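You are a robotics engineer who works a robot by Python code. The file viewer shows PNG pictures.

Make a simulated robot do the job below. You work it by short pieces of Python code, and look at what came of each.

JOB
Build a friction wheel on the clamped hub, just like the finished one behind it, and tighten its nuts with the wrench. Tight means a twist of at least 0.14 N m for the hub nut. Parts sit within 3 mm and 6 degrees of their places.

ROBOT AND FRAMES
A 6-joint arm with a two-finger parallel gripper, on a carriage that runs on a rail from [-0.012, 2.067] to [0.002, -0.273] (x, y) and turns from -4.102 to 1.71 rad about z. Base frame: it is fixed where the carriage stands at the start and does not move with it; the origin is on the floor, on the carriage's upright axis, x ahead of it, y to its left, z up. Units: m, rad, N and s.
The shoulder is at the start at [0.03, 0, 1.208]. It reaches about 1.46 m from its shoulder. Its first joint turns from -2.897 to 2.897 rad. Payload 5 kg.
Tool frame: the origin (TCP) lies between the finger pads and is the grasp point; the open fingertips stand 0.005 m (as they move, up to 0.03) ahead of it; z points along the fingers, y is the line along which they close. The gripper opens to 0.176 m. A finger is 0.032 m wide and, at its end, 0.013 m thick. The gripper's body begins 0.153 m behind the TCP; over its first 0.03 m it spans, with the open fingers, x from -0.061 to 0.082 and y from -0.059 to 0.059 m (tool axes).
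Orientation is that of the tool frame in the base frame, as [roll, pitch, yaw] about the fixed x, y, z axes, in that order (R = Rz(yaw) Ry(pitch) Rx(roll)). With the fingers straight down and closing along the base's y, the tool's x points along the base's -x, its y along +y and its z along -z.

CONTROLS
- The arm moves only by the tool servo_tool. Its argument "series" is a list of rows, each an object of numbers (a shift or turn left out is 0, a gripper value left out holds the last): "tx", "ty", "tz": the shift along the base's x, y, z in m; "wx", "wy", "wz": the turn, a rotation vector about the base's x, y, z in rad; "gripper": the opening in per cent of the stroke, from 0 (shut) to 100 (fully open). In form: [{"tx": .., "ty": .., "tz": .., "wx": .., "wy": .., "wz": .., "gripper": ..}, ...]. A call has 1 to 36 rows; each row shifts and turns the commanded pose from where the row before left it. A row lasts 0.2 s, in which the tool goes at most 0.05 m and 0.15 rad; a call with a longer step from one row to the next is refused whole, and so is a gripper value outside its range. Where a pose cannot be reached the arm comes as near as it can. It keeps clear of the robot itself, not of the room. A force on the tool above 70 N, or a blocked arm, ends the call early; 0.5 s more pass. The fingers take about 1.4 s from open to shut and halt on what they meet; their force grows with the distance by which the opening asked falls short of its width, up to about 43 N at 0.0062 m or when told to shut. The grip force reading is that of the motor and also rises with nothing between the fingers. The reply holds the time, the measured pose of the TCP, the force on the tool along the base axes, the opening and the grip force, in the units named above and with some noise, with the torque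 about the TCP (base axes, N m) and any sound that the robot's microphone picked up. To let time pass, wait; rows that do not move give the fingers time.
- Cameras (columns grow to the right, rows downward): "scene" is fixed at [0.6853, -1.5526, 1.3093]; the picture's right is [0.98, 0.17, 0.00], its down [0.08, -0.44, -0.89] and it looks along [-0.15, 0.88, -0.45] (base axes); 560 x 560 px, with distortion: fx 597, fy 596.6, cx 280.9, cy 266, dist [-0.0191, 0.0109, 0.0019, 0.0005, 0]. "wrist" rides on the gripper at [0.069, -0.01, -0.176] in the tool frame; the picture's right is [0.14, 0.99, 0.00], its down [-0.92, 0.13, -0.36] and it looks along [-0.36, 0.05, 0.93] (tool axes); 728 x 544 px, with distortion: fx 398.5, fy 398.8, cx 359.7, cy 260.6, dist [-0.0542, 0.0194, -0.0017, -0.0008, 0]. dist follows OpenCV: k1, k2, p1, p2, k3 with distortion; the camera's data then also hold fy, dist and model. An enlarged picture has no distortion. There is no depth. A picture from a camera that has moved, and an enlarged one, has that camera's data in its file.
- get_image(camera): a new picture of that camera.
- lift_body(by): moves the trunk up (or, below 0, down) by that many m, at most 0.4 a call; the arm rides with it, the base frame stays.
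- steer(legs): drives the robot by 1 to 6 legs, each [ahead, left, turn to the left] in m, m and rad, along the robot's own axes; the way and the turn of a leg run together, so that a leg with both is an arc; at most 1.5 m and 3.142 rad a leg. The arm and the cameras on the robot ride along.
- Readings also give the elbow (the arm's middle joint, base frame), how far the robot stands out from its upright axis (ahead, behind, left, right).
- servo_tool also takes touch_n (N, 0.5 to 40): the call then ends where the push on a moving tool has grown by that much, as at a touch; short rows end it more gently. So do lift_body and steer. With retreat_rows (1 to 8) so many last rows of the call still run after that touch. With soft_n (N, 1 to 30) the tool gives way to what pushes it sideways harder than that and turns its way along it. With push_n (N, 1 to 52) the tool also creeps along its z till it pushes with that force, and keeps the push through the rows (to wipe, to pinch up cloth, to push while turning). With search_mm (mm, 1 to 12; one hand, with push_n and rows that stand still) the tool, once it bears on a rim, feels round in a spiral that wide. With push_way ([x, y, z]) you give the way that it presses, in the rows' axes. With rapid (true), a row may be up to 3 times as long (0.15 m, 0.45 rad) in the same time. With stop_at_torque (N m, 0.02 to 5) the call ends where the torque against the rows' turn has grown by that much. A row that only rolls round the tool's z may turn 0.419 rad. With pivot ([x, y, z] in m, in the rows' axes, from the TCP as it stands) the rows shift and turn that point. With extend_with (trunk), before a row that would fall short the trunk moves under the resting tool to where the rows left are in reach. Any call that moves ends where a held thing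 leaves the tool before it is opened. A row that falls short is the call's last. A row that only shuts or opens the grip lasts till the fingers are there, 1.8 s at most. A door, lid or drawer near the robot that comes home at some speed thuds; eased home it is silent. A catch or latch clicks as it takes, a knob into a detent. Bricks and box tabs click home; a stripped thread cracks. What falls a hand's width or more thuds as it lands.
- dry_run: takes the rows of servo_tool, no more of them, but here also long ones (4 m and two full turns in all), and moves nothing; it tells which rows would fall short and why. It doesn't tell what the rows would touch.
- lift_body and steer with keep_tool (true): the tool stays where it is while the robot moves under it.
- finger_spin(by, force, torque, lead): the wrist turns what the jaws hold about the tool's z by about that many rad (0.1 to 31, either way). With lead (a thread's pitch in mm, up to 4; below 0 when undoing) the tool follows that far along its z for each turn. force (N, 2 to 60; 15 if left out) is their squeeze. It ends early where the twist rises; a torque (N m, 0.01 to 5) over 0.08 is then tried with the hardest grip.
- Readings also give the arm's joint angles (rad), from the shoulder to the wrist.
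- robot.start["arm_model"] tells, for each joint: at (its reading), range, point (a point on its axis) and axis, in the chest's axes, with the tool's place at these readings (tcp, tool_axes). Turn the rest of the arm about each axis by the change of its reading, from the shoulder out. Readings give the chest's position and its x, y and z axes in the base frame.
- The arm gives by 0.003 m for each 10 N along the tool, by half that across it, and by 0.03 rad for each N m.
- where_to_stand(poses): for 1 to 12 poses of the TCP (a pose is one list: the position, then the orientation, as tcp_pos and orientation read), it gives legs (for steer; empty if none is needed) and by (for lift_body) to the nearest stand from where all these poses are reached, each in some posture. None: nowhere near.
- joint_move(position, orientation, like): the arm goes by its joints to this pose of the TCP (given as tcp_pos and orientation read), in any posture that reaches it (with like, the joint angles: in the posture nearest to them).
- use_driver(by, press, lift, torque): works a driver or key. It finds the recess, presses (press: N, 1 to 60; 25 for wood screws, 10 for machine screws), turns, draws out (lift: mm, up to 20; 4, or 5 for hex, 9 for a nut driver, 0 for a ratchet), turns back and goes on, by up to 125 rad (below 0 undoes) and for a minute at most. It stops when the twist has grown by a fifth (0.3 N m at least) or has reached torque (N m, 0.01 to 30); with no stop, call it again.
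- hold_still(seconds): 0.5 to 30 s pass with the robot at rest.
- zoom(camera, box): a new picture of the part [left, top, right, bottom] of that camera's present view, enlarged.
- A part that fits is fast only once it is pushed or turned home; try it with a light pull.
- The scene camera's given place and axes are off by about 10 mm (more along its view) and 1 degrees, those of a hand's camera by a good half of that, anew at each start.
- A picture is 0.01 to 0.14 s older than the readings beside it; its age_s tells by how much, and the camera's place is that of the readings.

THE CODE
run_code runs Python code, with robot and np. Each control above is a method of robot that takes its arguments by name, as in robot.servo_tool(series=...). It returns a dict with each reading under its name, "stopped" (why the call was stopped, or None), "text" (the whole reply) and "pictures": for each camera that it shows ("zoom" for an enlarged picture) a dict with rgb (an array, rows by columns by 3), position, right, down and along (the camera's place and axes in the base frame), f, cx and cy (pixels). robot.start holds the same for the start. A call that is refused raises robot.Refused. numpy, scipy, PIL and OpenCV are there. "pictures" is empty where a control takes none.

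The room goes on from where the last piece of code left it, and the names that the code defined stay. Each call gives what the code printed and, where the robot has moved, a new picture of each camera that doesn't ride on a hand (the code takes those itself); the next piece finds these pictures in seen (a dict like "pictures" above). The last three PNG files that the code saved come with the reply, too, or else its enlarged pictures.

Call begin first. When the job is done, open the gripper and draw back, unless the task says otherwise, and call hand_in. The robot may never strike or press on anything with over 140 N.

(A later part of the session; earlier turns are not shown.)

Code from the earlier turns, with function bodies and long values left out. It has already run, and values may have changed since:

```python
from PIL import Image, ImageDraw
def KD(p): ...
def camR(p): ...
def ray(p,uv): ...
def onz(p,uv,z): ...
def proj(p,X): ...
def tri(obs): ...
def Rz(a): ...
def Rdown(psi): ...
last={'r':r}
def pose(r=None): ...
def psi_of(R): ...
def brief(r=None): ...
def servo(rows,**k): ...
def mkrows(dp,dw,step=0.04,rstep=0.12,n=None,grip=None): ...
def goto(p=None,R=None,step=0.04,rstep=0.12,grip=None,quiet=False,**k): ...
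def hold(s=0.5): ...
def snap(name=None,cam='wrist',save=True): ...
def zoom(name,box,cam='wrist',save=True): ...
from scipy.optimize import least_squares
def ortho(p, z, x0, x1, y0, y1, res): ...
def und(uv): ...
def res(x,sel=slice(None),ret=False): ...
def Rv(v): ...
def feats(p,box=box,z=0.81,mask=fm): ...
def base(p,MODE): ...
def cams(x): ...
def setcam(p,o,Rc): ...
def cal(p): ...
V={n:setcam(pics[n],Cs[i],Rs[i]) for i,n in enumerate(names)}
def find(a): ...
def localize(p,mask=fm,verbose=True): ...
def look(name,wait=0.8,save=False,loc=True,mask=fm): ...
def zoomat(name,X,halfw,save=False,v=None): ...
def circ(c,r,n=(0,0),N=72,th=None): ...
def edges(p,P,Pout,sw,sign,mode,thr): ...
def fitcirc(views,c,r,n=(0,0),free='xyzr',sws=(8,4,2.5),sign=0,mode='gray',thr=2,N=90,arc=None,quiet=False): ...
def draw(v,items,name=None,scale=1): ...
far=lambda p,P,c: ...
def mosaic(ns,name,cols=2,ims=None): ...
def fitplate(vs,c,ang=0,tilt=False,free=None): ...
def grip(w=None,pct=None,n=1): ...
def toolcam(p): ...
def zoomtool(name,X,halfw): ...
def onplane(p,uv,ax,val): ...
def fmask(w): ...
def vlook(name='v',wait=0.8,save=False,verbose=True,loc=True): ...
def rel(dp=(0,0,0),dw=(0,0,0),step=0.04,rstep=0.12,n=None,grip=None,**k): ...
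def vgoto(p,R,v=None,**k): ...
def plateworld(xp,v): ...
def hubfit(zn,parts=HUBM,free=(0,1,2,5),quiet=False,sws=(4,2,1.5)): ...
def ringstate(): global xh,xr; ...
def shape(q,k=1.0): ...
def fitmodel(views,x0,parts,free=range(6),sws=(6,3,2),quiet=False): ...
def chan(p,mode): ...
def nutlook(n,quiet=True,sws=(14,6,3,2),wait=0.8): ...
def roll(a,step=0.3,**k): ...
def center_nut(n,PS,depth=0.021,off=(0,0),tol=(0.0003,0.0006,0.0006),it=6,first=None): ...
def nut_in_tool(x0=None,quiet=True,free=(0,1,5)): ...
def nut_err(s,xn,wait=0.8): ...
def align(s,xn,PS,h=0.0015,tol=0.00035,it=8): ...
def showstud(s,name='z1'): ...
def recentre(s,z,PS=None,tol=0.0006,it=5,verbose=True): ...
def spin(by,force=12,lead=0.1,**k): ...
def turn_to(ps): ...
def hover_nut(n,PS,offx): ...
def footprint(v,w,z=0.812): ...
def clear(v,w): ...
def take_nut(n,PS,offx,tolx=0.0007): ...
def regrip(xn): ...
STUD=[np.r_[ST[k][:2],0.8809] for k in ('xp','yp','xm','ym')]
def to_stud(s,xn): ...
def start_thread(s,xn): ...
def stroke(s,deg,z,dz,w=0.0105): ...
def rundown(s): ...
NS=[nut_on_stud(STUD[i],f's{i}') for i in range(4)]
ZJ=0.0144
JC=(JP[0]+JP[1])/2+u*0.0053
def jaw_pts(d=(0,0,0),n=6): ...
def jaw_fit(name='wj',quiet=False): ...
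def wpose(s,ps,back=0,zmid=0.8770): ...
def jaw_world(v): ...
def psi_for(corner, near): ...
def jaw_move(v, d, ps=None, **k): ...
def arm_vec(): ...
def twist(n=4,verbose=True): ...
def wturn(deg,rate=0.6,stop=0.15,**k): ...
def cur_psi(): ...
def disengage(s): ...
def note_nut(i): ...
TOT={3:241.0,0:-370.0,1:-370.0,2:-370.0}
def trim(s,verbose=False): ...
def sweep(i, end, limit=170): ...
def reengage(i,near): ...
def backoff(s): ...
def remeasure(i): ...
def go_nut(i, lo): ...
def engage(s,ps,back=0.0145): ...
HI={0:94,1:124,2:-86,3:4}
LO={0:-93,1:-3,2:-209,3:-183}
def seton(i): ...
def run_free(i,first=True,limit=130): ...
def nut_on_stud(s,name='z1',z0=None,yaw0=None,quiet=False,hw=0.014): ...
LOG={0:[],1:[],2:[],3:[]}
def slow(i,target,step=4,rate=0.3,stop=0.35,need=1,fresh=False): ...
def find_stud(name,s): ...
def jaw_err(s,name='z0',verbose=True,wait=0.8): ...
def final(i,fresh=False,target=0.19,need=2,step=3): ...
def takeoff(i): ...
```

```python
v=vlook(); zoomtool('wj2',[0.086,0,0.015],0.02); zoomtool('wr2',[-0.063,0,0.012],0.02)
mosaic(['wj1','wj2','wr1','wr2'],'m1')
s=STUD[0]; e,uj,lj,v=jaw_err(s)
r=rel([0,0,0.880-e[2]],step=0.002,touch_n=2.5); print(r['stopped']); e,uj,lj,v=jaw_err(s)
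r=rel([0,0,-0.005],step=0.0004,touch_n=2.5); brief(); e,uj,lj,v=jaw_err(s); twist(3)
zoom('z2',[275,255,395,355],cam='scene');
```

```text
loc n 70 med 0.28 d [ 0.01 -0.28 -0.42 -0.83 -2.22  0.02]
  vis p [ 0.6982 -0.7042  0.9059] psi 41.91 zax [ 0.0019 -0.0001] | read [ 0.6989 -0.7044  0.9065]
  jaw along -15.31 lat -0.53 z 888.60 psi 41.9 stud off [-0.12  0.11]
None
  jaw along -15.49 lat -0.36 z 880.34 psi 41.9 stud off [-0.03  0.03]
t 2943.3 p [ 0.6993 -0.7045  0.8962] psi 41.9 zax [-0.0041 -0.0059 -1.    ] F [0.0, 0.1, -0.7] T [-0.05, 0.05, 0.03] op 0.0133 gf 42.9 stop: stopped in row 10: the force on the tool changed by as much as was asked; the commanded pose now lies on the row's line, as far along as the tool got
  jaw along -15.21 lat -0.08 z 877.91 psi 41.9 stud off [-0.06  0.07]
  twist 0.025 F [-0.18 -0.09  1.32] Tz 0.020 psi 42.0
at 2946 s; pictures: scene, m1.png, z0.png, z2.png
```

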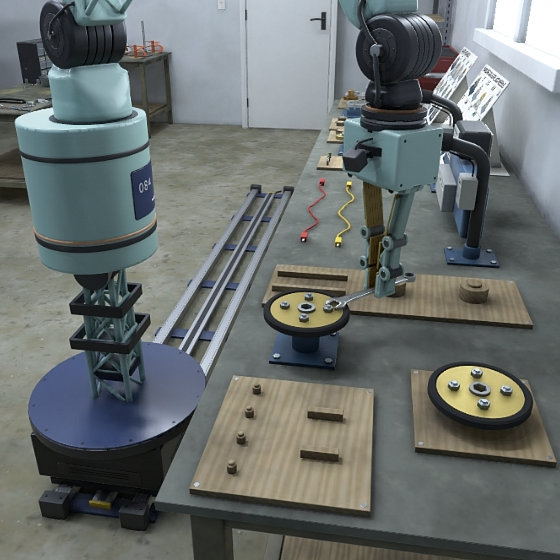

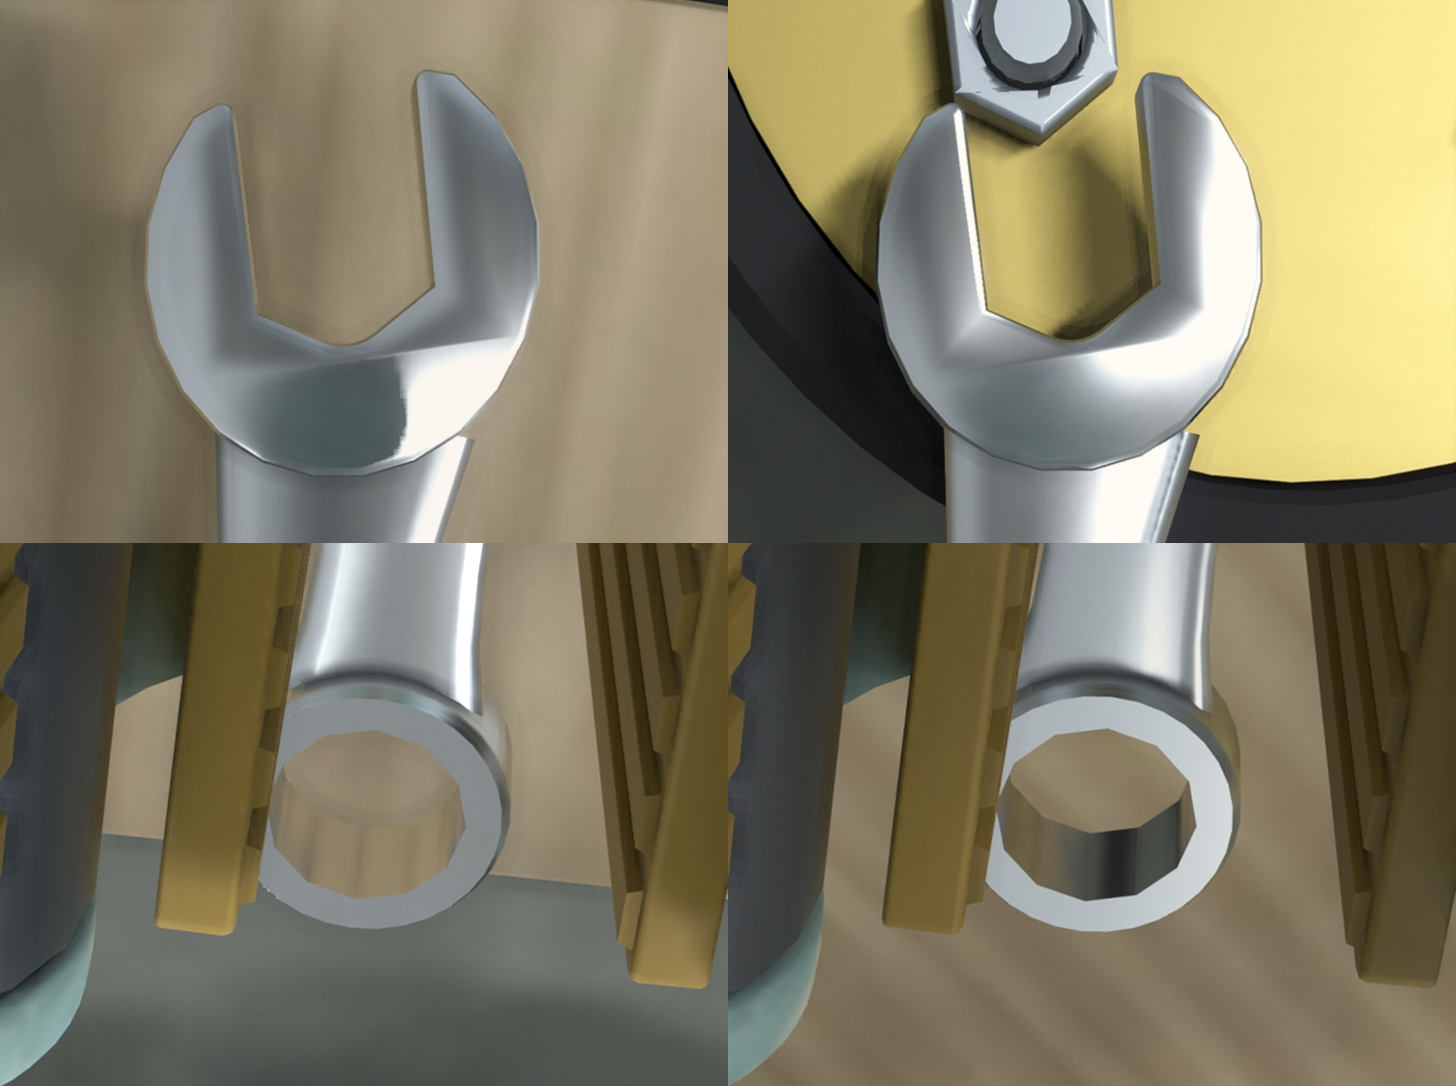

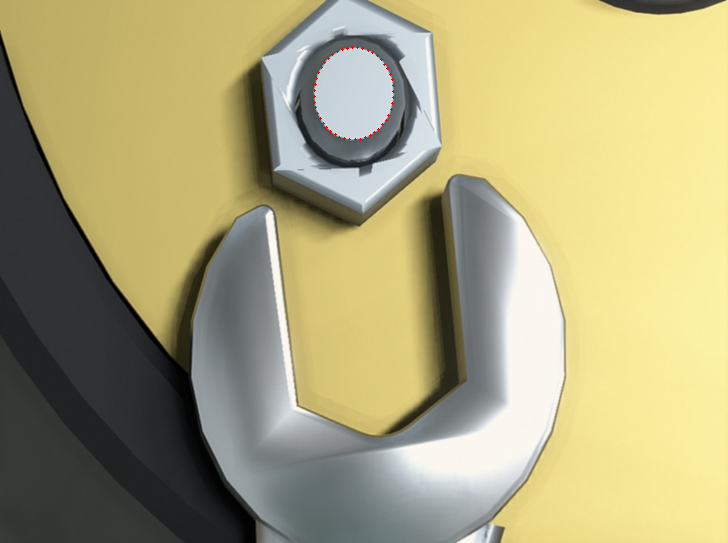

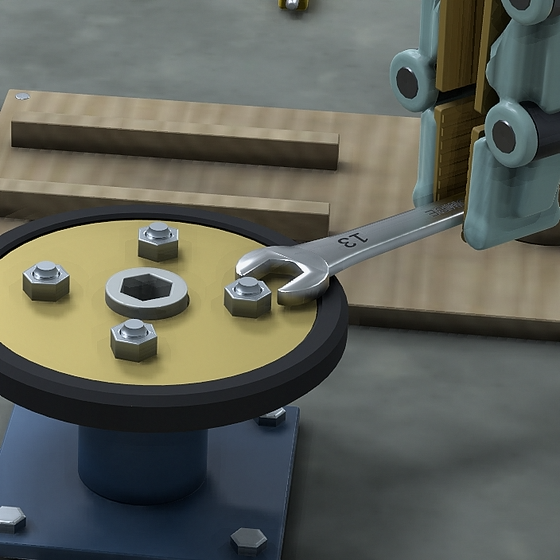

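```python
rel([0,0,0.004],step=0.002)
for k in ('wj1','wj2','wr1','wr2'): print(k,V[k]['f'],V[k]['cx'],V[k]['cy'])
a=[(258,313),(434,287),(216,432),(474,439),(426,70),(223,104)]; b=[(258,311),(432,285),(217,430),(471,434),(423,72),(224,103)]
A=onplane(V['wj1_t'],a,2,ZJ)
f=lambda x: (proj(V['wj2_t'],A+x)-np.array(b)).ravel()
q=least_squares(f,np.zeros(3),x_scale=0.001); print('jaw shift',q.x*1000,q.fun)
for k in ('wr1','wr2'):
    p=V[k+'_t']; c=onplane(p,(367,271),2,0.0127)
    fitcirc([k+'_t'],c,0.0101,free='xyr',sign=0,sws=(8,4,2),arc=lambda p,P,c:(P[:,1]-c[1]>-0.005)&(P[:,0]-c[0]<0.004))
```

```text
wj1 2257.613430783144 220.3 1391.5
wj2 2257.613430783144 220.3 1391.5
wr1 2974.0516412899715 492.6 -449.9
wr2 2974.0516412899715 492.6 -449.9
jaw shift [0.3543 0.0043 2.6323] [ 0.0757 -0.2189 -0.2797  0.1213 -0.375  -1.7412  0.2463  1.1722  0.7599 -0.9425 -0.4412  1.5857]
circle [-0.0639  0.0003  0.0127] r 0.01000 tilt [0. 0.] n 36 med 0.22 in 36
circle [-0.0638  0.0003  0.0127] r 0.01030 tilt [0. 0.] n 36 med 0.22 in 35
at 2946 s; pictures: scene
```

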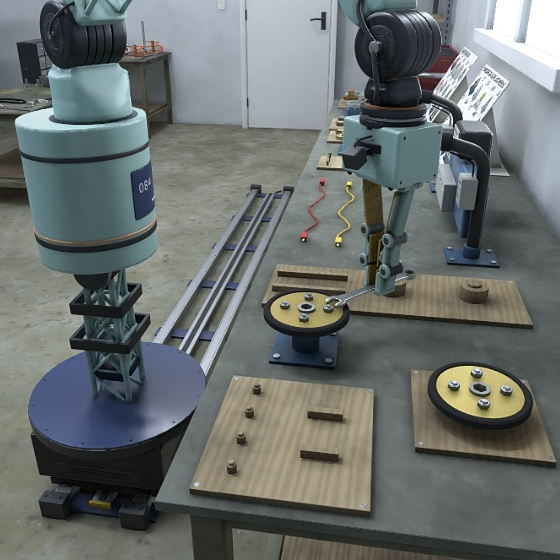

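```python
JC0=JC.copy(); JC=JC0+[0.0002,0,0.0017]
ZM=0.8772
rel([0,0,0.008],step=0.004)
seton(0); st=final(0,fresh=True,step=2,need=3)
e,uj,lj,v=jaw_err(STUD[0],wait=0); twist(6)
```

```text
stud [-0.19  0.04  0.  ] nut top 877.76 corner yaw -3.1 score 54
  before slide [-13.99  -0.15 877.  ] 1
  jaw along -1.30 lat 0.16 z 877.07 psi 42.1 stud off [-0.04  0.03]
  jaw along 0.17 lat 0.18 z 876.80 psi 42.2 stud off [ 0.01 -0.04]
272:0.026 274:0.096 276:0.059 278:0.087 280:0.075 282:0.087 284:0.084 286:0.044 288:0.099 290:0.060 291:0.089 294:0.085 296:0.074 298:0.119 300:0.100 302:0.110 304:0.175 306:0.080 308:0.107 310:0.084 311:0.322 twist
  jaw along 0.01 lat -0.16 z 877.66 psi 0.7 stud off [0.2  0.05]
  twist 0.153 F [-0.26  1.77 -0.31] Tz -0.007 psi 0.4
at 3083 s; pictures: scene, z1.png, z0.png
```

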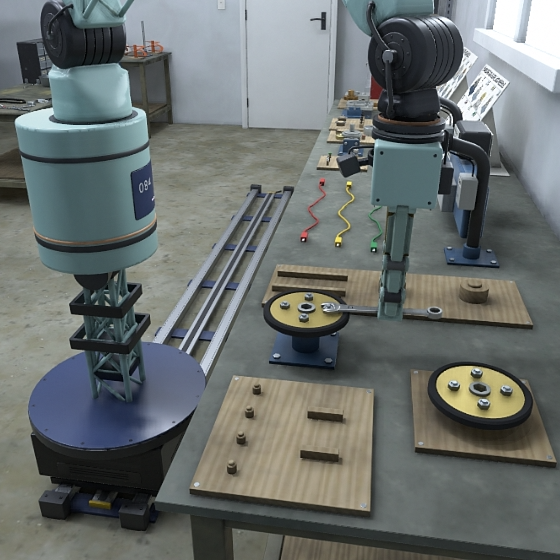

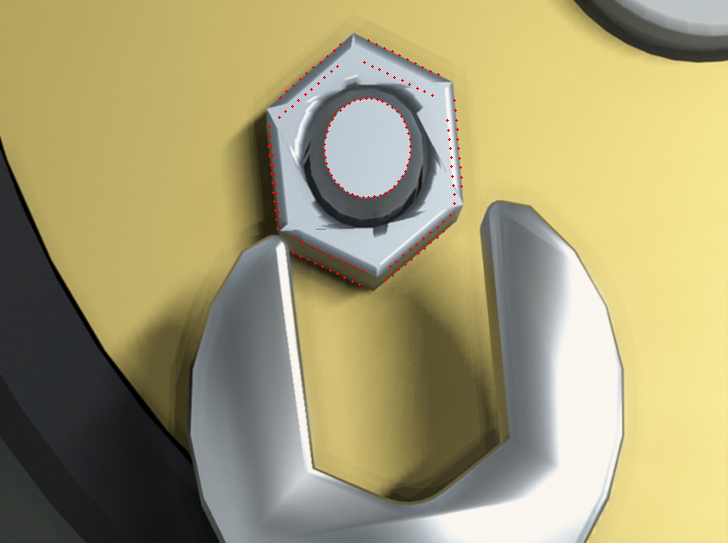

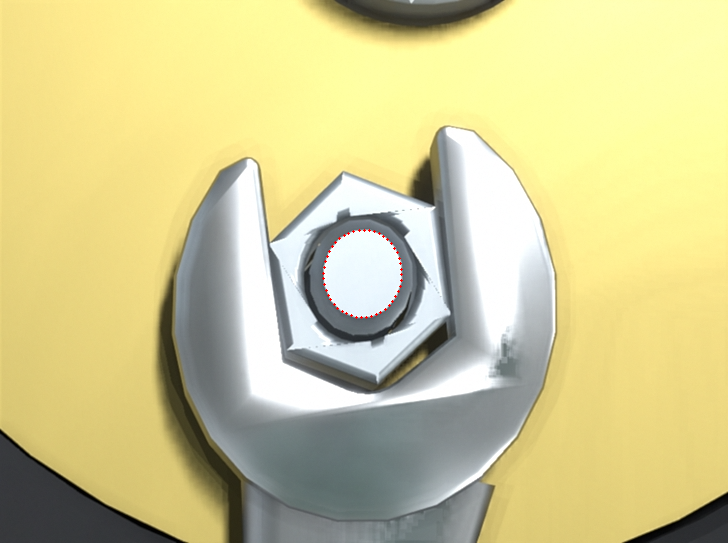

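```python
def nut_yaw(i,wait=0.5):
    v=vlook(verbose=False,wait=wait); s=STUD[i]; c,uj=jaw_world(v); zoomat('ny',s,0.012); k=find_stud('ny',s)
    a=np.arctan2(uj[1],uj[0])
    x,it=fitmodel(['ny'],np.r_[k[:2],0.8777,0,0,a+np.radians(2)],[([0,0,0],('hex',0.0075),0,'gray',90,0,1)],free=[0,1,5],sws=(8,4,2),quiet=True)
    draw('ny',it,'z1'); return np.degrees(x[5]),np.degrees(a)
print(nut_yaw(0))
for k in range(3):
    wturn(-1.5,rate=0.3,stop=None); twist(3); y0=nut_yaw(0)
    r=wturn(6,rate=0.2,stop=0.2); print('  end read',r['ft_torque'][2]+np.cross(-arm_vec(),r['ft_force'])[2]); twist(3); y1=nut_yaw(0)
    print('nut,jaw before',np.round(y0,1),'after',np.round(y1,1))
```

```text
(np.float64(-160.66607623507878), np.float64(-164.53090578381213))
  twist 0.024 F [-0.16  0.15 -0.86] Tz 0.010 psi 1.7
  end read 0.37579636805296623
  twist 0.237 F [-0.46  2.52 -0.66] Tz 0.013 psi -4.0
nut,jaw before [-160.5 -163.3] after [-164.7 -169. ]
  twist 0.023 F [-0.16  0.18 -0.66] Tz 0.007 psi -2.8
  STOP stopped in row 15: the torque grew by the amount asked; the commanded pose is now the measured one
  end read 0.1632160319628731
  twist 0.023 F [ 0.2   0.4  -0.26] Tz -0.013 psi -5.1
nut,jaw before [-164.8 -167.8] after [-166.3 -170.1]
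  twist 0.017 F [ 0.32 -0.35 -0.69] Tz 0.047 psi -3.6
  end read 0.5592031669984845
  twist 0.424 F [ 0.57  3.68 -0.68] Tz 0.090 psi -9.3
nut,jaw before [-166.4 -168.6] after [-170.3 -174.3]
at 3124 s; pictures: scene, z1.png
```

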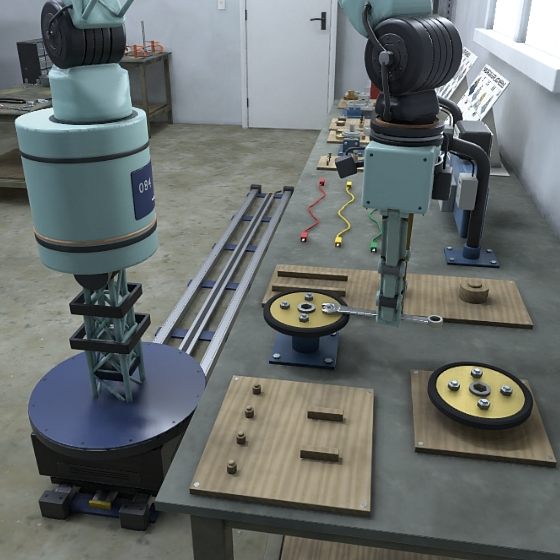

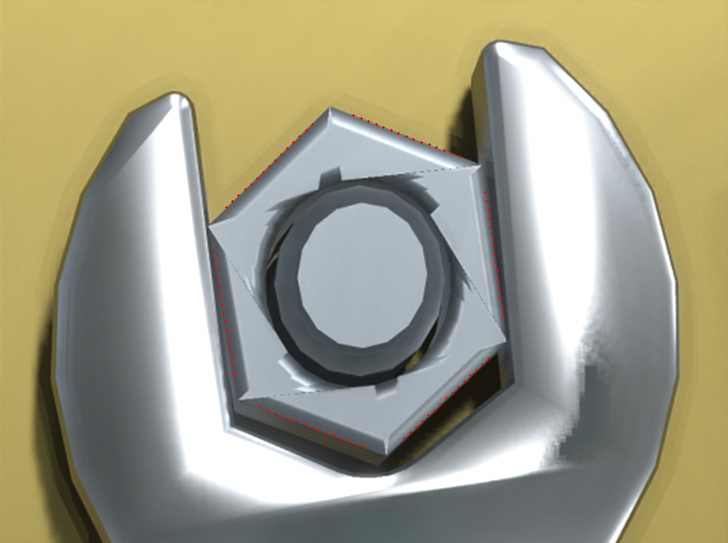

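```python
TOT[0]+=10
wturn(-4,rate=0.4,stop=None); twist(3); y0=nut_yaw(0); print(y0)
e,uj,lj,v=jaw_err(STUD[0],wait=0)
a=arm_vec()
# side shift that gives +z torque about the TCP, next to none about the stud
side=np.cross([0,0,1.],a); side/=np.linalg.norm(side)
rows=[{'wz':-0.0004,'tx':float(-side[0]*0.00007),'ty':float(-side[1]*0.00007)} for _ in range(26)]
r=servo(rows,pivot=[float(q) for q in a],stop_at_torque=0.15); print(r['stopped'],r['ft_force'],r['ft_torque']); twist(3)
if not r['stopped']: rel(side*0.00007*26,step=0.0005); twist(3)
print(nut_yaw(0))
```

```text
twist -0.032 F [ 0.7  -0.4  -0.69] Tz 0.000 psi -5.4
(np.float64(-170.1926720091919), np.float64(-170.52937874851972))
  jaw along 0.18 lat -0.08 z 876.91 psi -5.5 stud off [0.17 0.1 ]
None [1.7, -2.8, -0.4] [-0.05, -0.03, 0.29]
  twist -0.003 F [ 0.97 -3.3  -0.26] Tz 0.287 psi -5.3
  twist -0.004 F [ 0.38 -1.68 -0.56] Tz 0.143 psi -5.7
(np.float64(-170.41835118205057), np.float64(-170.75538960707175))
at 3138 s; pictures: scene, z0.png, z1.png
```

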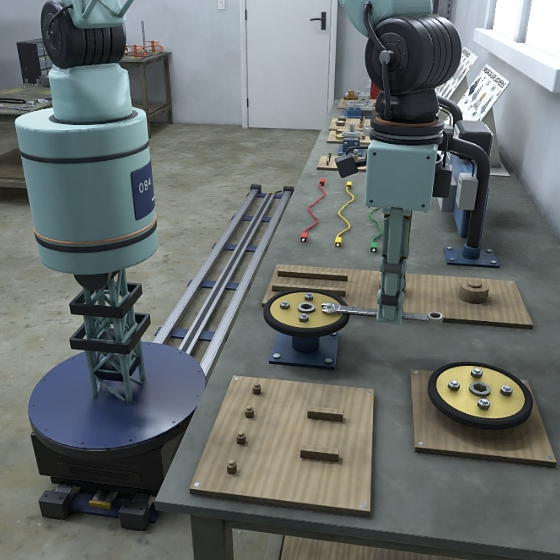

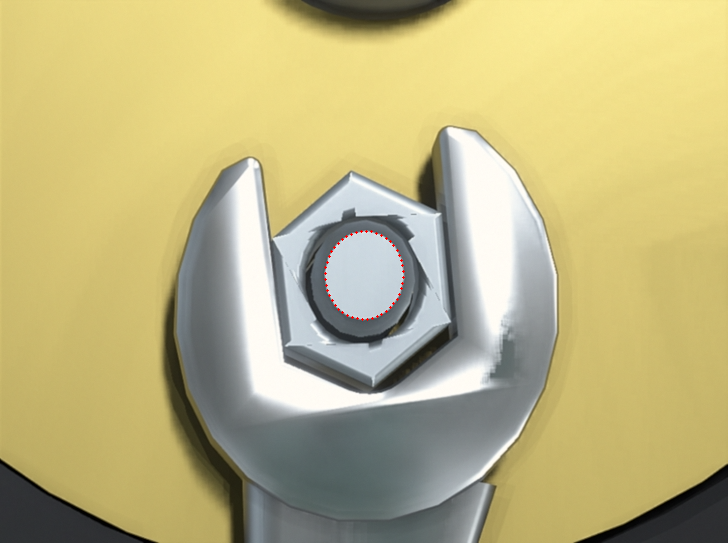

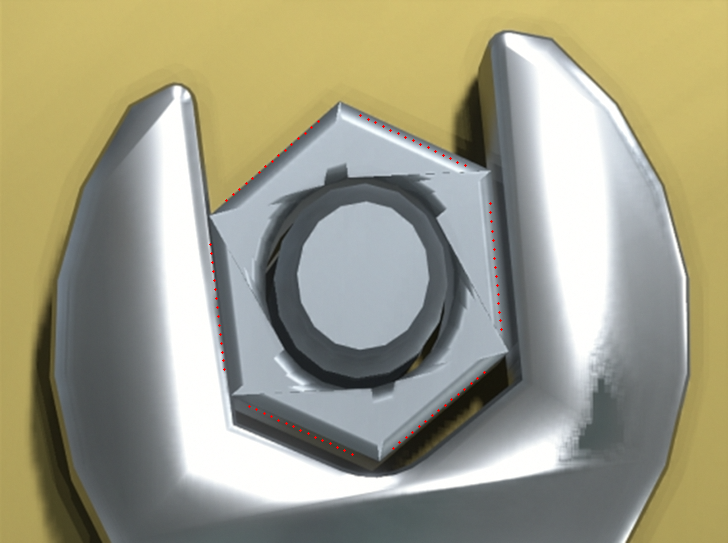

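```python
rel(side*0.0006); wturn(-2,rate=0.4,stop=None); twist(3); print(nut_yaw(0))
a=arm_vec(); side=np.cross([0,0,1.],a); side/=np.linalg.norm(side)
rows=[{'wz':-np.radians(0.2),'tx':float(-side[0]*0.0002*(3<=k<13)),'ty':float(-side[1]*0.0002*(3<=k<13))} for k in range(20)]
r=servo(rows,pivot=[float(q) for q in a],stop_at_torque=0.15); print(r['stopped'],r['ft_force'],r['ft_torque']); twist(3)
if not r['stopped']: rel(side*0.002,step=0.0005); twist(3)
print(nut_yaw(0))
```

```text
twist -0.013 F [ 0.39 -0.84 -0.6 ] Tz 0.060 psi -4.3
(np.float64(-169.2327158591977), np.float64(-169.30891745112208))
stopped in row 11: the torque grew by the amount asked; the commanded pose is now the measured one [-0.4, -0.3, -1.5] [0.03, -0.01, 0.01]
  twist 0.003 F [ 0.03 -0.23 -0.66] Tz 0.023 psi -5.4
(np.float64(-169.6810591329187), np.float64(-170.49213314360634))
at 3147 s; pictures: scene, z1.png
```

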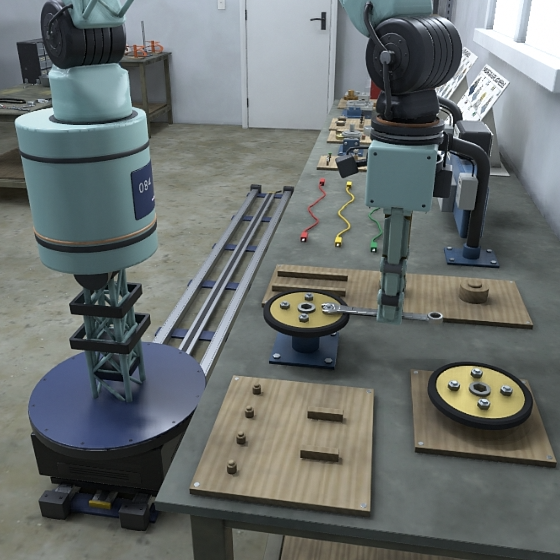

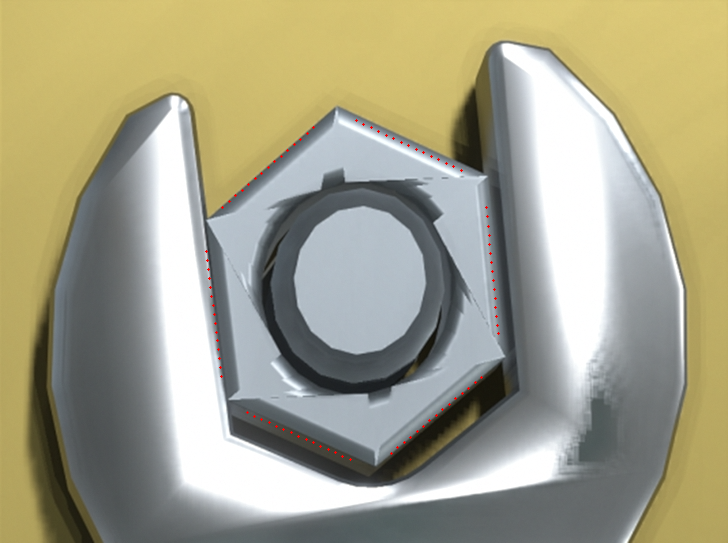

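```python
KNOWN=set(last['r'].keys())|{'joints allow a turn about the tool\'s z of','mean force','stops so far'}
def heard(r):
    ex={k:r[k] for k in r if k not in KNOWN}
    if ex: print('  EXTRA',ex)
    return r
_servo=servo;_hold=hold
def servo(rows,**k): return heard(_servo(rows,**k))
def hold(s=0.5): return heard(_hold(s))
def final2(i,target=0.2):
    s=STUD[i]; start=np.degrees(cur_psi()); base=TOT[i]-4; o=[]; st='end'
    wturn(3,rate=0.25,stop=None)
    for k in range(90):
        if np.degrees(cur_psi())<LO[i]+2: break
        d=0.5 if k%4 else 2.5
        wturn(d,rate=0.1 if d<1 else 0.2,stop=0.4); t=twist(2,verbose=False)
        if t>0.15: t=twist(8,verbose=False)
        TOT[i]=base+start-np.degrees(cur_psi()); LOG[i].append((TOT[i],t)); o.append('%.0f:%.2f'%(TOT[i],t))
        if t>target: st='twist'; break
        if k%12==11: trim(s)
    print(' '.join(o),st); return st
wturn(1.5,rate=0.3,stop=None)
NS[0][5]=np.radians((-170.2+30)%60-30)
assert disengage(STUD[0])
HI[3]=-15
seton(3); st=final2(3); twist(6); e,uj,lj,v=jaw_err(STUD[3],wait=0)
```

```text
stud [ 0.13 -0.16  0.  ] nut top 877.87 corner yaw -9.9 score 59
  before slide [-14.79  -0.19 877.89] 1
  jaw along 0.11 lat 0.16 z 877.61 psi -25.5 stud off [ 0.07 -0.22]
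243:0.02 243:0.01 244:0.01 244:0.04 246:0.01 247:-0.03 247:-0.04 248:0.02 251:-0.02 251:0.03 252:0.01 252:0.01 255:0.03 255:0.00 256:-0.00 256:0.02 258:-0.02 259:0.04 259:-0.02 260:0.03 262:-0.01 263:0.01 263:0.00 264:0.01 266:0.03 267:-0.05 268:0.01 268:0.05 271:0.02 271:-0.01 271:0.03 272:-0.01 275:0.05 275:0.07 275:-0.05 276:-0.01 278:-0.01 279:0.03 280:0.06 280:0.03 282:0.08 283:0.06 283:-0.02 284:-0.02 287:0.08 287:0.03 287:0.05 288:0.04 290:0.07 291:0.06 291:0.01 292:0.04 294:0.05 295:0.04 295:0.11 296:0.05 298:0.13 299:0.02 299:0.00 300:0.05 302:-0.01 303:0.06 303:0.00 304:0.09 306:0.05 307:0.04 307:0.06 308:0.02 310:0.13 311:0.02 311:0.03 312:0.12 314:0.02 314:0.04 315:0.02 316:0.05 318:0.14 318:0.03 319:0.08 320:0.08 322:0.65 twist
  twist 0.692 F [ 4.43 -2.97 -0.99] Tz 0.232 psi -110.1
  jaw along 0.15 lat -0.43 z 876.87 psi -110.1 stud off [ 0.25 -0.48]
at 3396 s; pictures: scene, z1.png, z0.png
```

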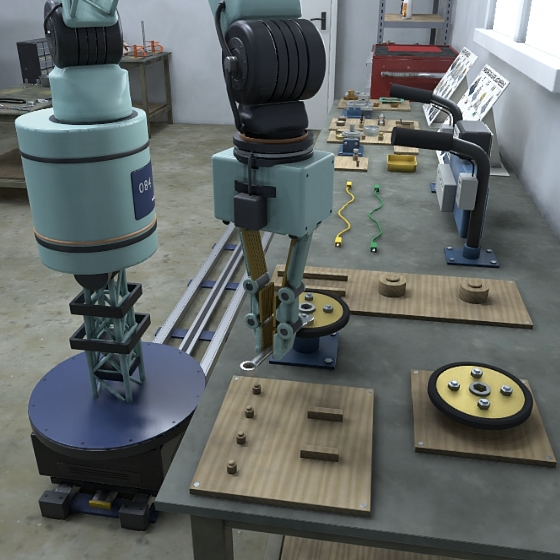

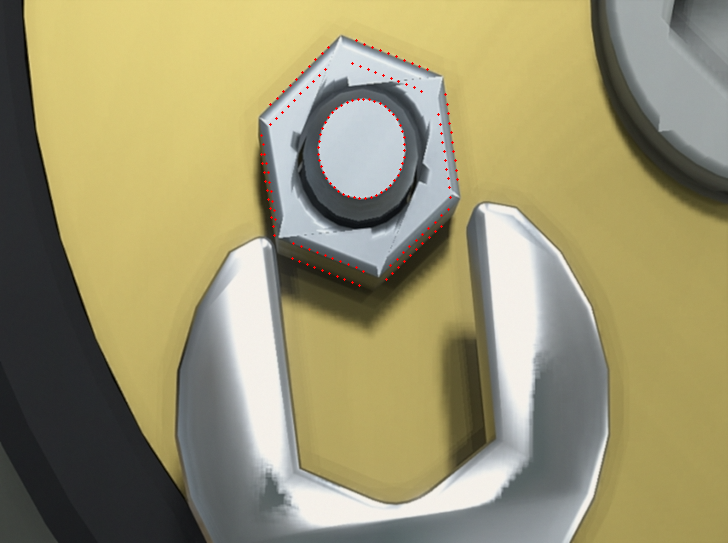

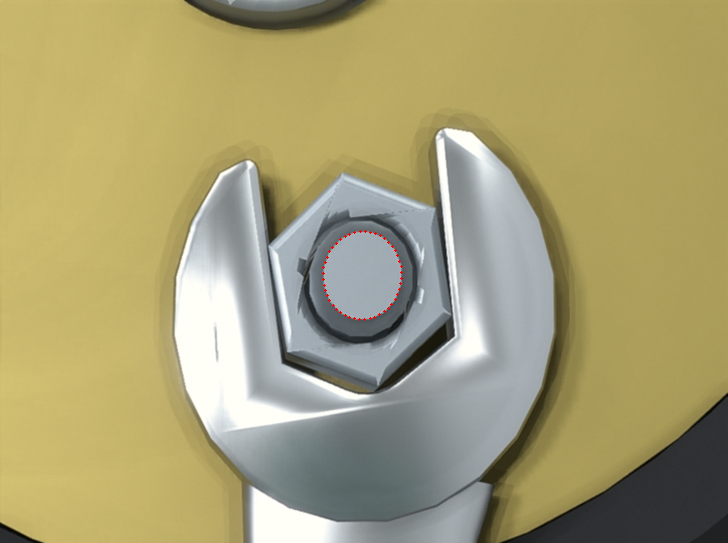

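```python
def proof(i,target=0.22,step=0.3,maxn=25):
    o=[]
    for k in range(maxn):
        wturn(step,rate=0.1,stop=None); t=twist(2,verbose=False)
        if t>0.15: t=twist(6,verbose=False)
        o.append('%.1f:%.2f'%(np.degrees(cur_psi()),t))
        if t>target: break
    print(' '.join(o)); return t
y0=nut_yaw(3); print(np.round(y0,1))
for rep in range(2):
    wturn(-1.5,rate=0.3,stop=None); twist(3)
    proof(3); print(np.round(nut_yaw(3),1))
```

```text
[89.4 84.9]
  twist -0.003 F [ 1.27 -0.57 -0.65] Tz -0.127 psi -109.4
-109.4:0.02 -109.6:0.28
[89.3 85.3]
  twist -0.007 F [-0.04 -0.24 -0.63] Tz -0.010 psi -107.8
-108.7:-0.01 -108.6:-0.03 -109.0:0.07 -109.0:0.03 -109.6:0.14 -109.6:0.04 -109.9:0.49
[87.6 85.1]
at 3426 s; pictures: scene, z1.png
```

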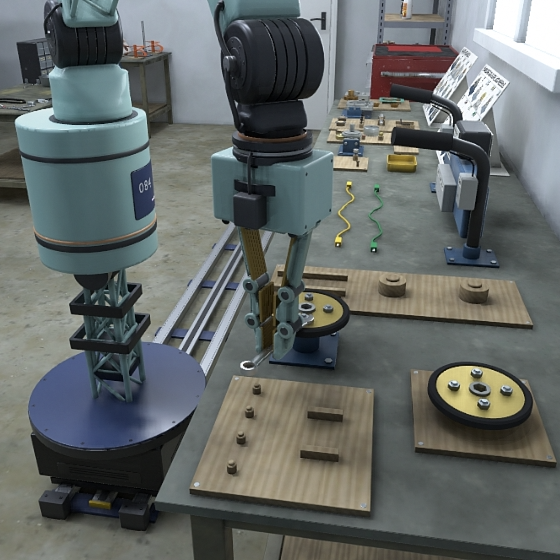

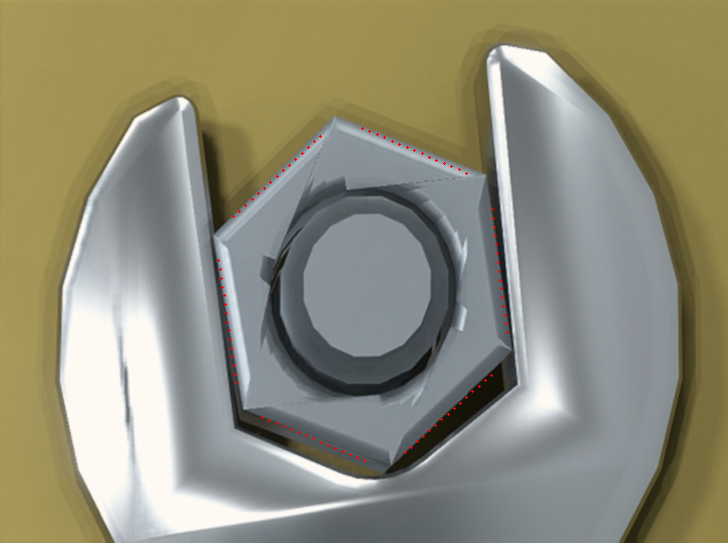

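```python
def final3(i,target=0.22):
    s=STUD[i]; start=np.degrees(cur_psi()); base=TOT[i]-4; o=[]; st='end'
    for k in range(110):
        if np.degrees(cur_psi())<LO[i]+2: break
        d=2.5 if TOT[i]<295 else 0.8
        wturn(d,rate=0.2,stop=0.4); t=twist(2,verbose=False)
        if t>0.15: t=twist(6,verbose=False)
        TOT[i]=base+start-np.degrees(cur_psi()); LOG[i].append((TOT[i],t)); o.append('%.0f:%.2f'%(TOT[i],t))
        if t>target: st='twist'; break
        if k%10==9: trim(s)
    print(' '.join(o),st); return st
def prove_twice(i):
    for rep in range(2):
        wturn(-1.5,rate=0.3,stop=None); twist(2); proof(i)
takeoff(3)
HI[1]=120
seton(1); st=final3(1); print('psi',np.degrees(cur_psi()))
if st=='twist': prove_twice(1)
e,uj,lj,v=jaw_err(STUD[1],wait=0)
```

```text
stud [-0.28  0.29  0.  ] nut top 877.77 corner yaw -22.9 score 44
  EXTRA {'stopped in row 6': "the force on the tool changed by as much as was asked; the commanded pose now lies on the row's line, as far along as the tool got"}
  touch on lowering
stud [-0.05  0.06  0.  ] nut top 877.77 corner yaw -23.1 score 40
  nut moved by 0
stud [-0.24  0.23  0.  ] nut top 877.77 corner yaw -23.1 score 48
  before slide [-13.14   0.05 877.82] 2
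  EXTRA {'stopped in row 4': "the force on the tool changed by as much as was asked; the commanded pose now lies on the row's line, as far along as the tool got"}
  touch [-0.7, 1.2, 2.1]
  jaw along -11.08 lat 0.13 z 877.73 psi 82.1 stud off [-0.19  0.17]
stud [-0.15  0.1   0.  ] nut top 877.77 corner yaw -22.5 score 42
  nut moved by -1
stud [-0.19  0.17  0.  ] nut top 877.77 corner yaw -22.6 score 40
  EXTRA {'stopped in row 6': "the force on the tool changed by as much as was asked; the commanded pose now lies on the row's line, as far along as the tool got"}
  touch on lowering
stud [-0.15  0.08  0.  ] nut top 877.77 corner yaw -22.7 score 40
  nut moved by 0
stud [0.11 0.23 0.  ] nut top 877.77 corner yaw -22.5 score 40
  EXTRA {'stopped in row 6': "the force on the tool changed by as much as was asked; the commanded pose now lies on the row's line, as far along as the tool got"}
  touch on lowering
stud [-0.27  0.15  0.  ] nut top 877.77 corner yaw -22.6 score 39
  nut moved by 0
Traceback (most recent call last):
  File "code105", line 18, in <module>
    seton(1); st=final3(1); print('psi',np.degrees(cur_psi()))
    ~~~~~^^^
  File "code88", line 48, in seton
    raise Exception('could not set on')
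Exception: could not set on
at 3486 s; pictures: scene, z0.png, z1.png
```

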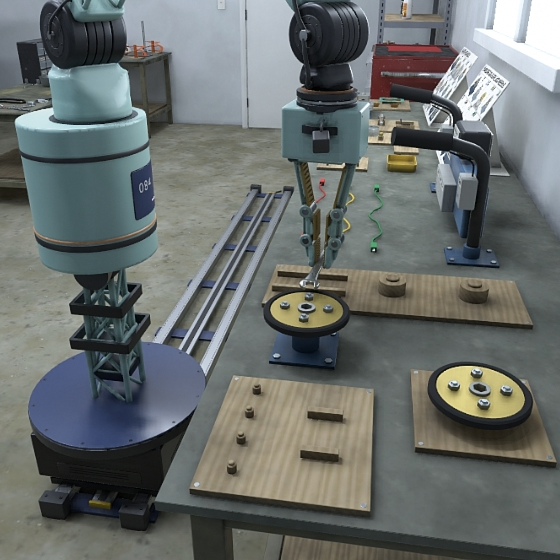

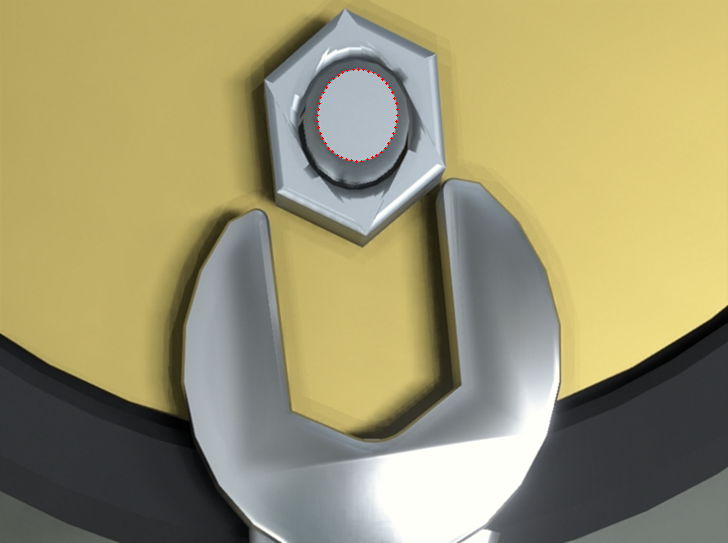

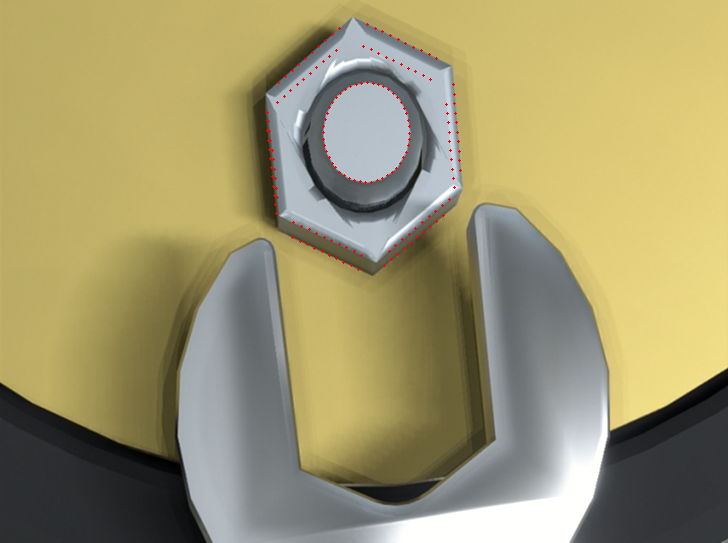

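```python
KNOWN|={f'stopped in row {k}' for k in range(1,40)}
v=vlook(verbose=False); zoomtool('wj2',[0.086,0,0.015],0.02)
def to_blocks():
    p0,_=pose(); goto(np.r_[p0[:2],0.935],step=0.015,quiet=True); turn_to(np.radians(90))
    goto([0.641,-0.9698,0.935],Rdown(np.pi/2),step=0.02,quiet=True)
    goto([0.641,-0.9698,0.858],Rdown(np.pi/2),step=0.01,quiet=True); v=vlook()
    vgoto([0.641,-0.9698,0.849],Rdown(np.pi/2),step=0.002,touch_n=2.5); brief()
    r=rel([0,0,-0.010],step=0.0005,touch_n=2.5); brief(); return vlook()
v=to_blocks(); zoom('z2',[260,370,380,490],cam='scene'); mosaic(['wj1','wj2'],'m1')
```

```text
loc n 32 med 0.32 d [-0.01  0.49 -0.85  0.12 -0.47  2.29]
  vis p [ 0.6398 -0.9706  0.8573] psi 90.43 zax [ 0.0012 -0.0083] | read [ 0.6394 -0.9704  0.8586]
t 3496.5 p [ 0.6404 -0.9691  0.8511] psi 90.0 zax [-0.0006  0.003  -1.    ] F [0.2, 0.3, -1.7] T [0.04, 0.02, -0.01] op 0.0133 gf 42.7 stop: None
t 3499.4 p [ 0.6414 -0.9705  0.8445] psi 90.0 zax [-0.0006  0.001  -1.    ] F [0.5, 0.0, -0.9] T [0.01, -0.02, -0.01] op 0.0133 gf 42.5 stop: stopped in row 12: the force on the tool changed by as much as was asked; the commanded pose now lies on the row's line, as far along as the tool got
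loc n 27 med 0.24 d [ 0.29  0.2  -1.33  0.26 -0.34 -0.05]
  vis p [ 0.6409 -0.9698  0.8436] psi 89.91 zax [-0.0013  0.0012] | read [ 0.6414 -0.9705  0.8445]
at 3500 s; pictures: scene, z2.png, m1.png
```

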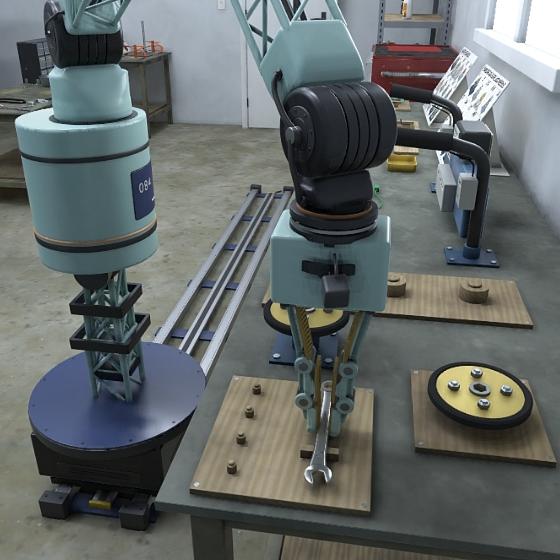

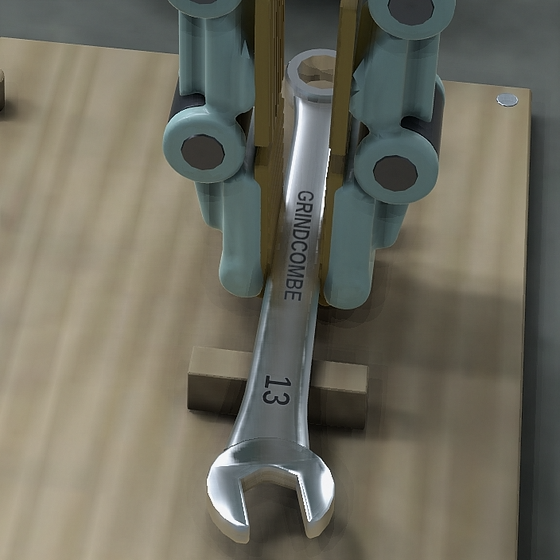

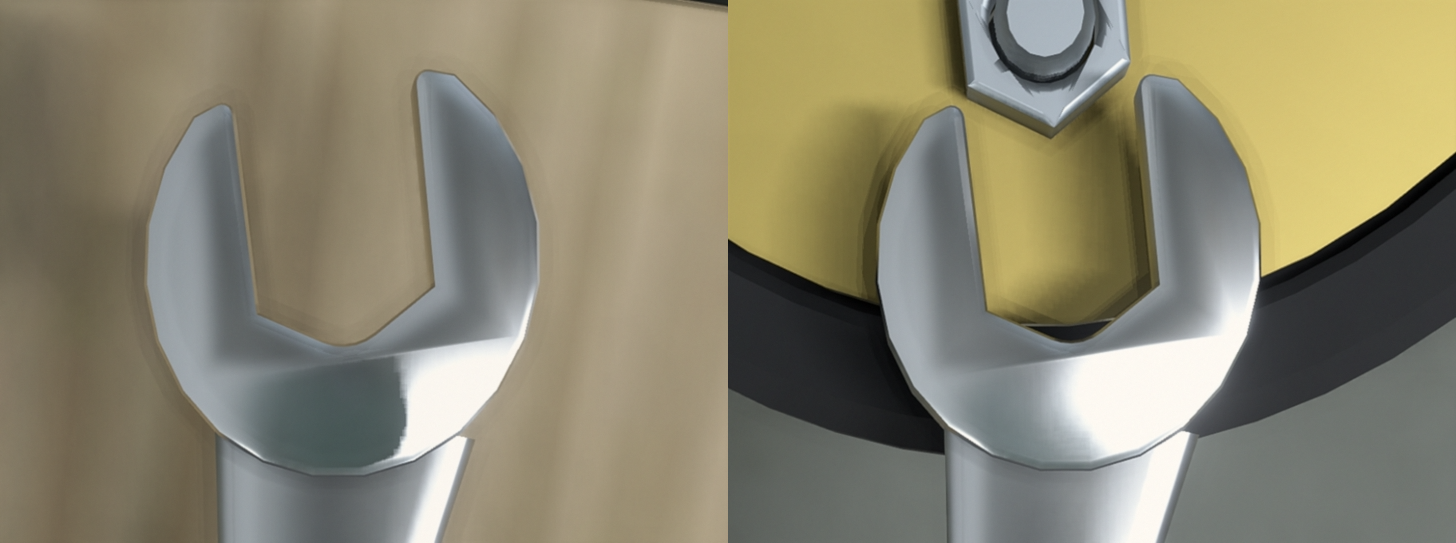

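```python
grip(0.020); v=vlook(verbose=False)
vgoto([0.641,-0.985,0.8436],Rdown(np.pi/2),step=0.002,touch_n=3); brief(); v=vlook(verbose=False)
vgoto([0.641,-0.985,0.8400],Rdown(np.pi/2),step=0.001,touch_n=3); brief(); v=vlook()
grip(pct=0); hold(0.6); brief(); v=vlook(); ZJ2=v['pt'][2]-0.8263; print(ZJ2)
r=rel([0,0,0.020],step=0.002); v=vlook(verbose=False); brief()
zoomtool('wj3',[0.071,0,0.014],0.02); Image.fromarray(V['wj3']['rgb']).save('z1.png')
```

```text
t 3503.5 p [ 0.6399 -0.9847  0.8442] psi 89.7 zax [-0.0016  0.003  -1.    ] F [0.1, 0.3, 0.0] T [-0.01, -0.01, 0.01] op 0.0201 gf 0.1 stop: None
t 3505.5 p [ 0.6413 -0.9856  0.8422] psi 89.9 zax [-0.0026  0.002  -1.    ] F [-0.1, -0.1, -0.5] T [0.02, 0.0, -0.03] op 0.0201 gf 0.0 stop: None
loc n 33 med 0.49 d [ 0.49  0.49 -1.42  0.07 -0.83  1.31]
  vis p [ 0.6411 -0.9857  0.8409] psi 89.97 zax [-0.0013  0.0004] | read [ 0.6413 -0.9856  0.8423]
t 3508.0 p [ 0.6413 -0.9856  0.8421] psi 89.9 zax [-0.0026  0.     -1.    ] F [-0.1, 1.6, 0.1] T [-0.02, 0.01, -0.01] op 0.0138 gf 42.7 stop: None
loc n 29 med 0.41 d [ 0.55  0.52 -1.5   0.03 -0.54  1.56]
  vis p [ 0.6412 -0.9856  0.8406] psi 89.99 zax [-0.0016  0.0005] | read [ 0.6413 -0.9856  0.8421]
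0.014322033670088441
t 3511.9 p [ 0.641  -0.9855  0.8606] psi 89.9 zax [-0.0026  0.     -1.    ] F [0.8, -0.1, -0.5] T [-0.02, 0.01, -0.01] op 0.0138 gf 43.0 stop: None
at 3512 s; pictures: scene, z1.png
```

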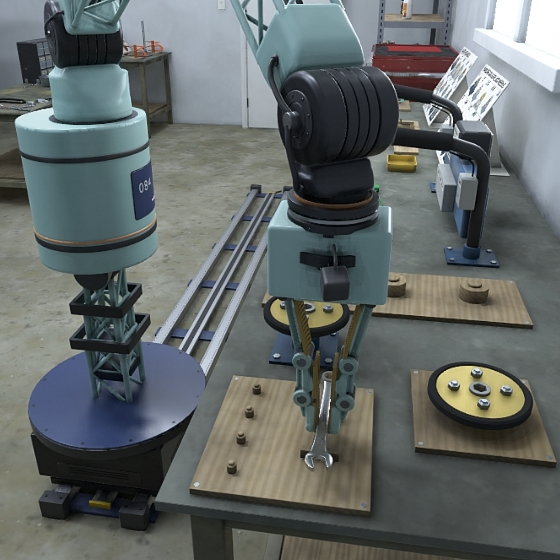

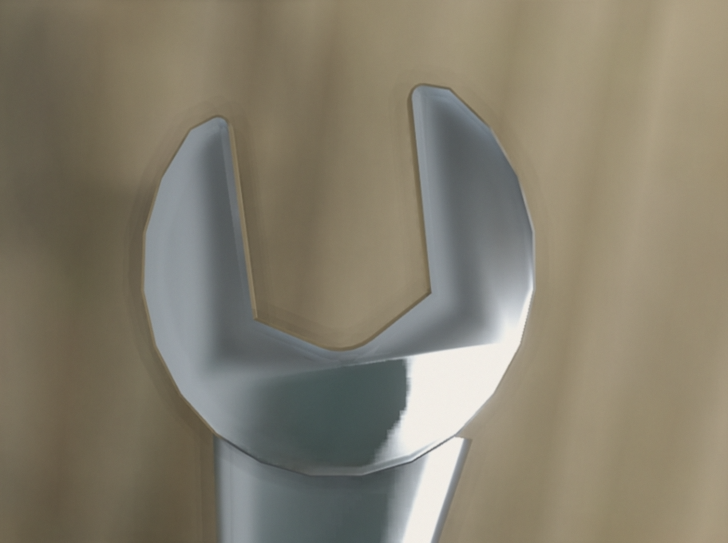

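```python
JP=onplane(V['wj3_t'],[(255,319),(431,293),(229,124),(416,96)],2,ZJ2); print(JP*1000,np.linalg.norm(JP[0]-JP[1]))
u=(JP[2]-JP[0])+(JP[3]-JP[1]); u/=np.linalg.norm(u); JANG=np.arctan2(u[1],u[0]); print(np.degrees(JANG))
JC=(JP[0]+JP[1])/2+u*0.0053; JC[2]=ZJ2+0.00275; print(JC*1000)
LO={0:-70,1:20,2:-209,3:-160}; HI={0:50,1:120,2:-125,3:-40}; ZM=0.8774
def bring(i):
    ps=psi_for(NS[i][5],np.radians(HI[i]-30)); p,Rd=wpose(STUD[i],ps,back=0.0145)
    p0,_=pose(); goto(np.r_[p0[:2],0.93],step=0.02,quiet=True); turn_to(ps); goto(np.r_[p[:2],0.93],Rd,step=0.02,quiet=True)
bring(1); seton(1); st=final3(1); print('psi',np.degrees(cur_psi()))
if st=='twist': prove_twice(1)
e,uj,lj,v=jaw_err(STUD[1],wait=0); twist(4); zoom('z2',[255,250,375,350],cam='scene');
```

```text
[[ 66.5993  -7.6535  14.322 ]
 [ 70.2671   5.3356  14.322 ]
 [ 79.7158 -11.4402  14.322 ]
 [ 83.4812   1.9873  14.322 ]] 0.013497066867226072
-15.16189278552099
[73.5487 -2.5451 17.072 ]
stud [-0.32  0.01  0.  ] nut top 877.77 corner yaw -22.5 score 50
  before slide [-13.85  -0.2  877.86] 1
  jaw along -0.73 lat -0.27 z 877.79 psi 82.3 stud off [-0.13  0.02]
268:-0.01 271:-0.03 273:0.01 276:-0.01 278:-0.03 281:0.04 283:-0.01 286:0.01 288:0.02 291:0.00 293:0.04 296:0.03 296:0.09 297:0.04 298:-0.01 299:0.06 299:0.03 300:0.02 301:0.03 302:0.03 303:0.01 304:0.09 304:0.05 305:0.01 306:0.05 307:0.05 308:-0.02 308:0.11 309:0.03 310:0.02 311:0.11 312:0.04 312:0.11 314:0.01 314:0.02 315:0.04 316:0.09 316:0.11 317:0.09 318:0.12 319:0.09 320:0.09 321:0.06 321:0.08 322:0.08 323:0.06 324:0.01 324:0.10 325:0.08 326:0.14 327:0.04 end
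psi 21.23331007769603
  jaw along 0.30 lat -0.32 z 877.69 psi 21.2 stud off [-0.1   0.21]
  twist 0.017 F [ 1.04 -0.63 -0.53] Tz 0.090 psi 21.2
at 3667 s; pictures: scene, z1.png, z0.png, z2.png
```

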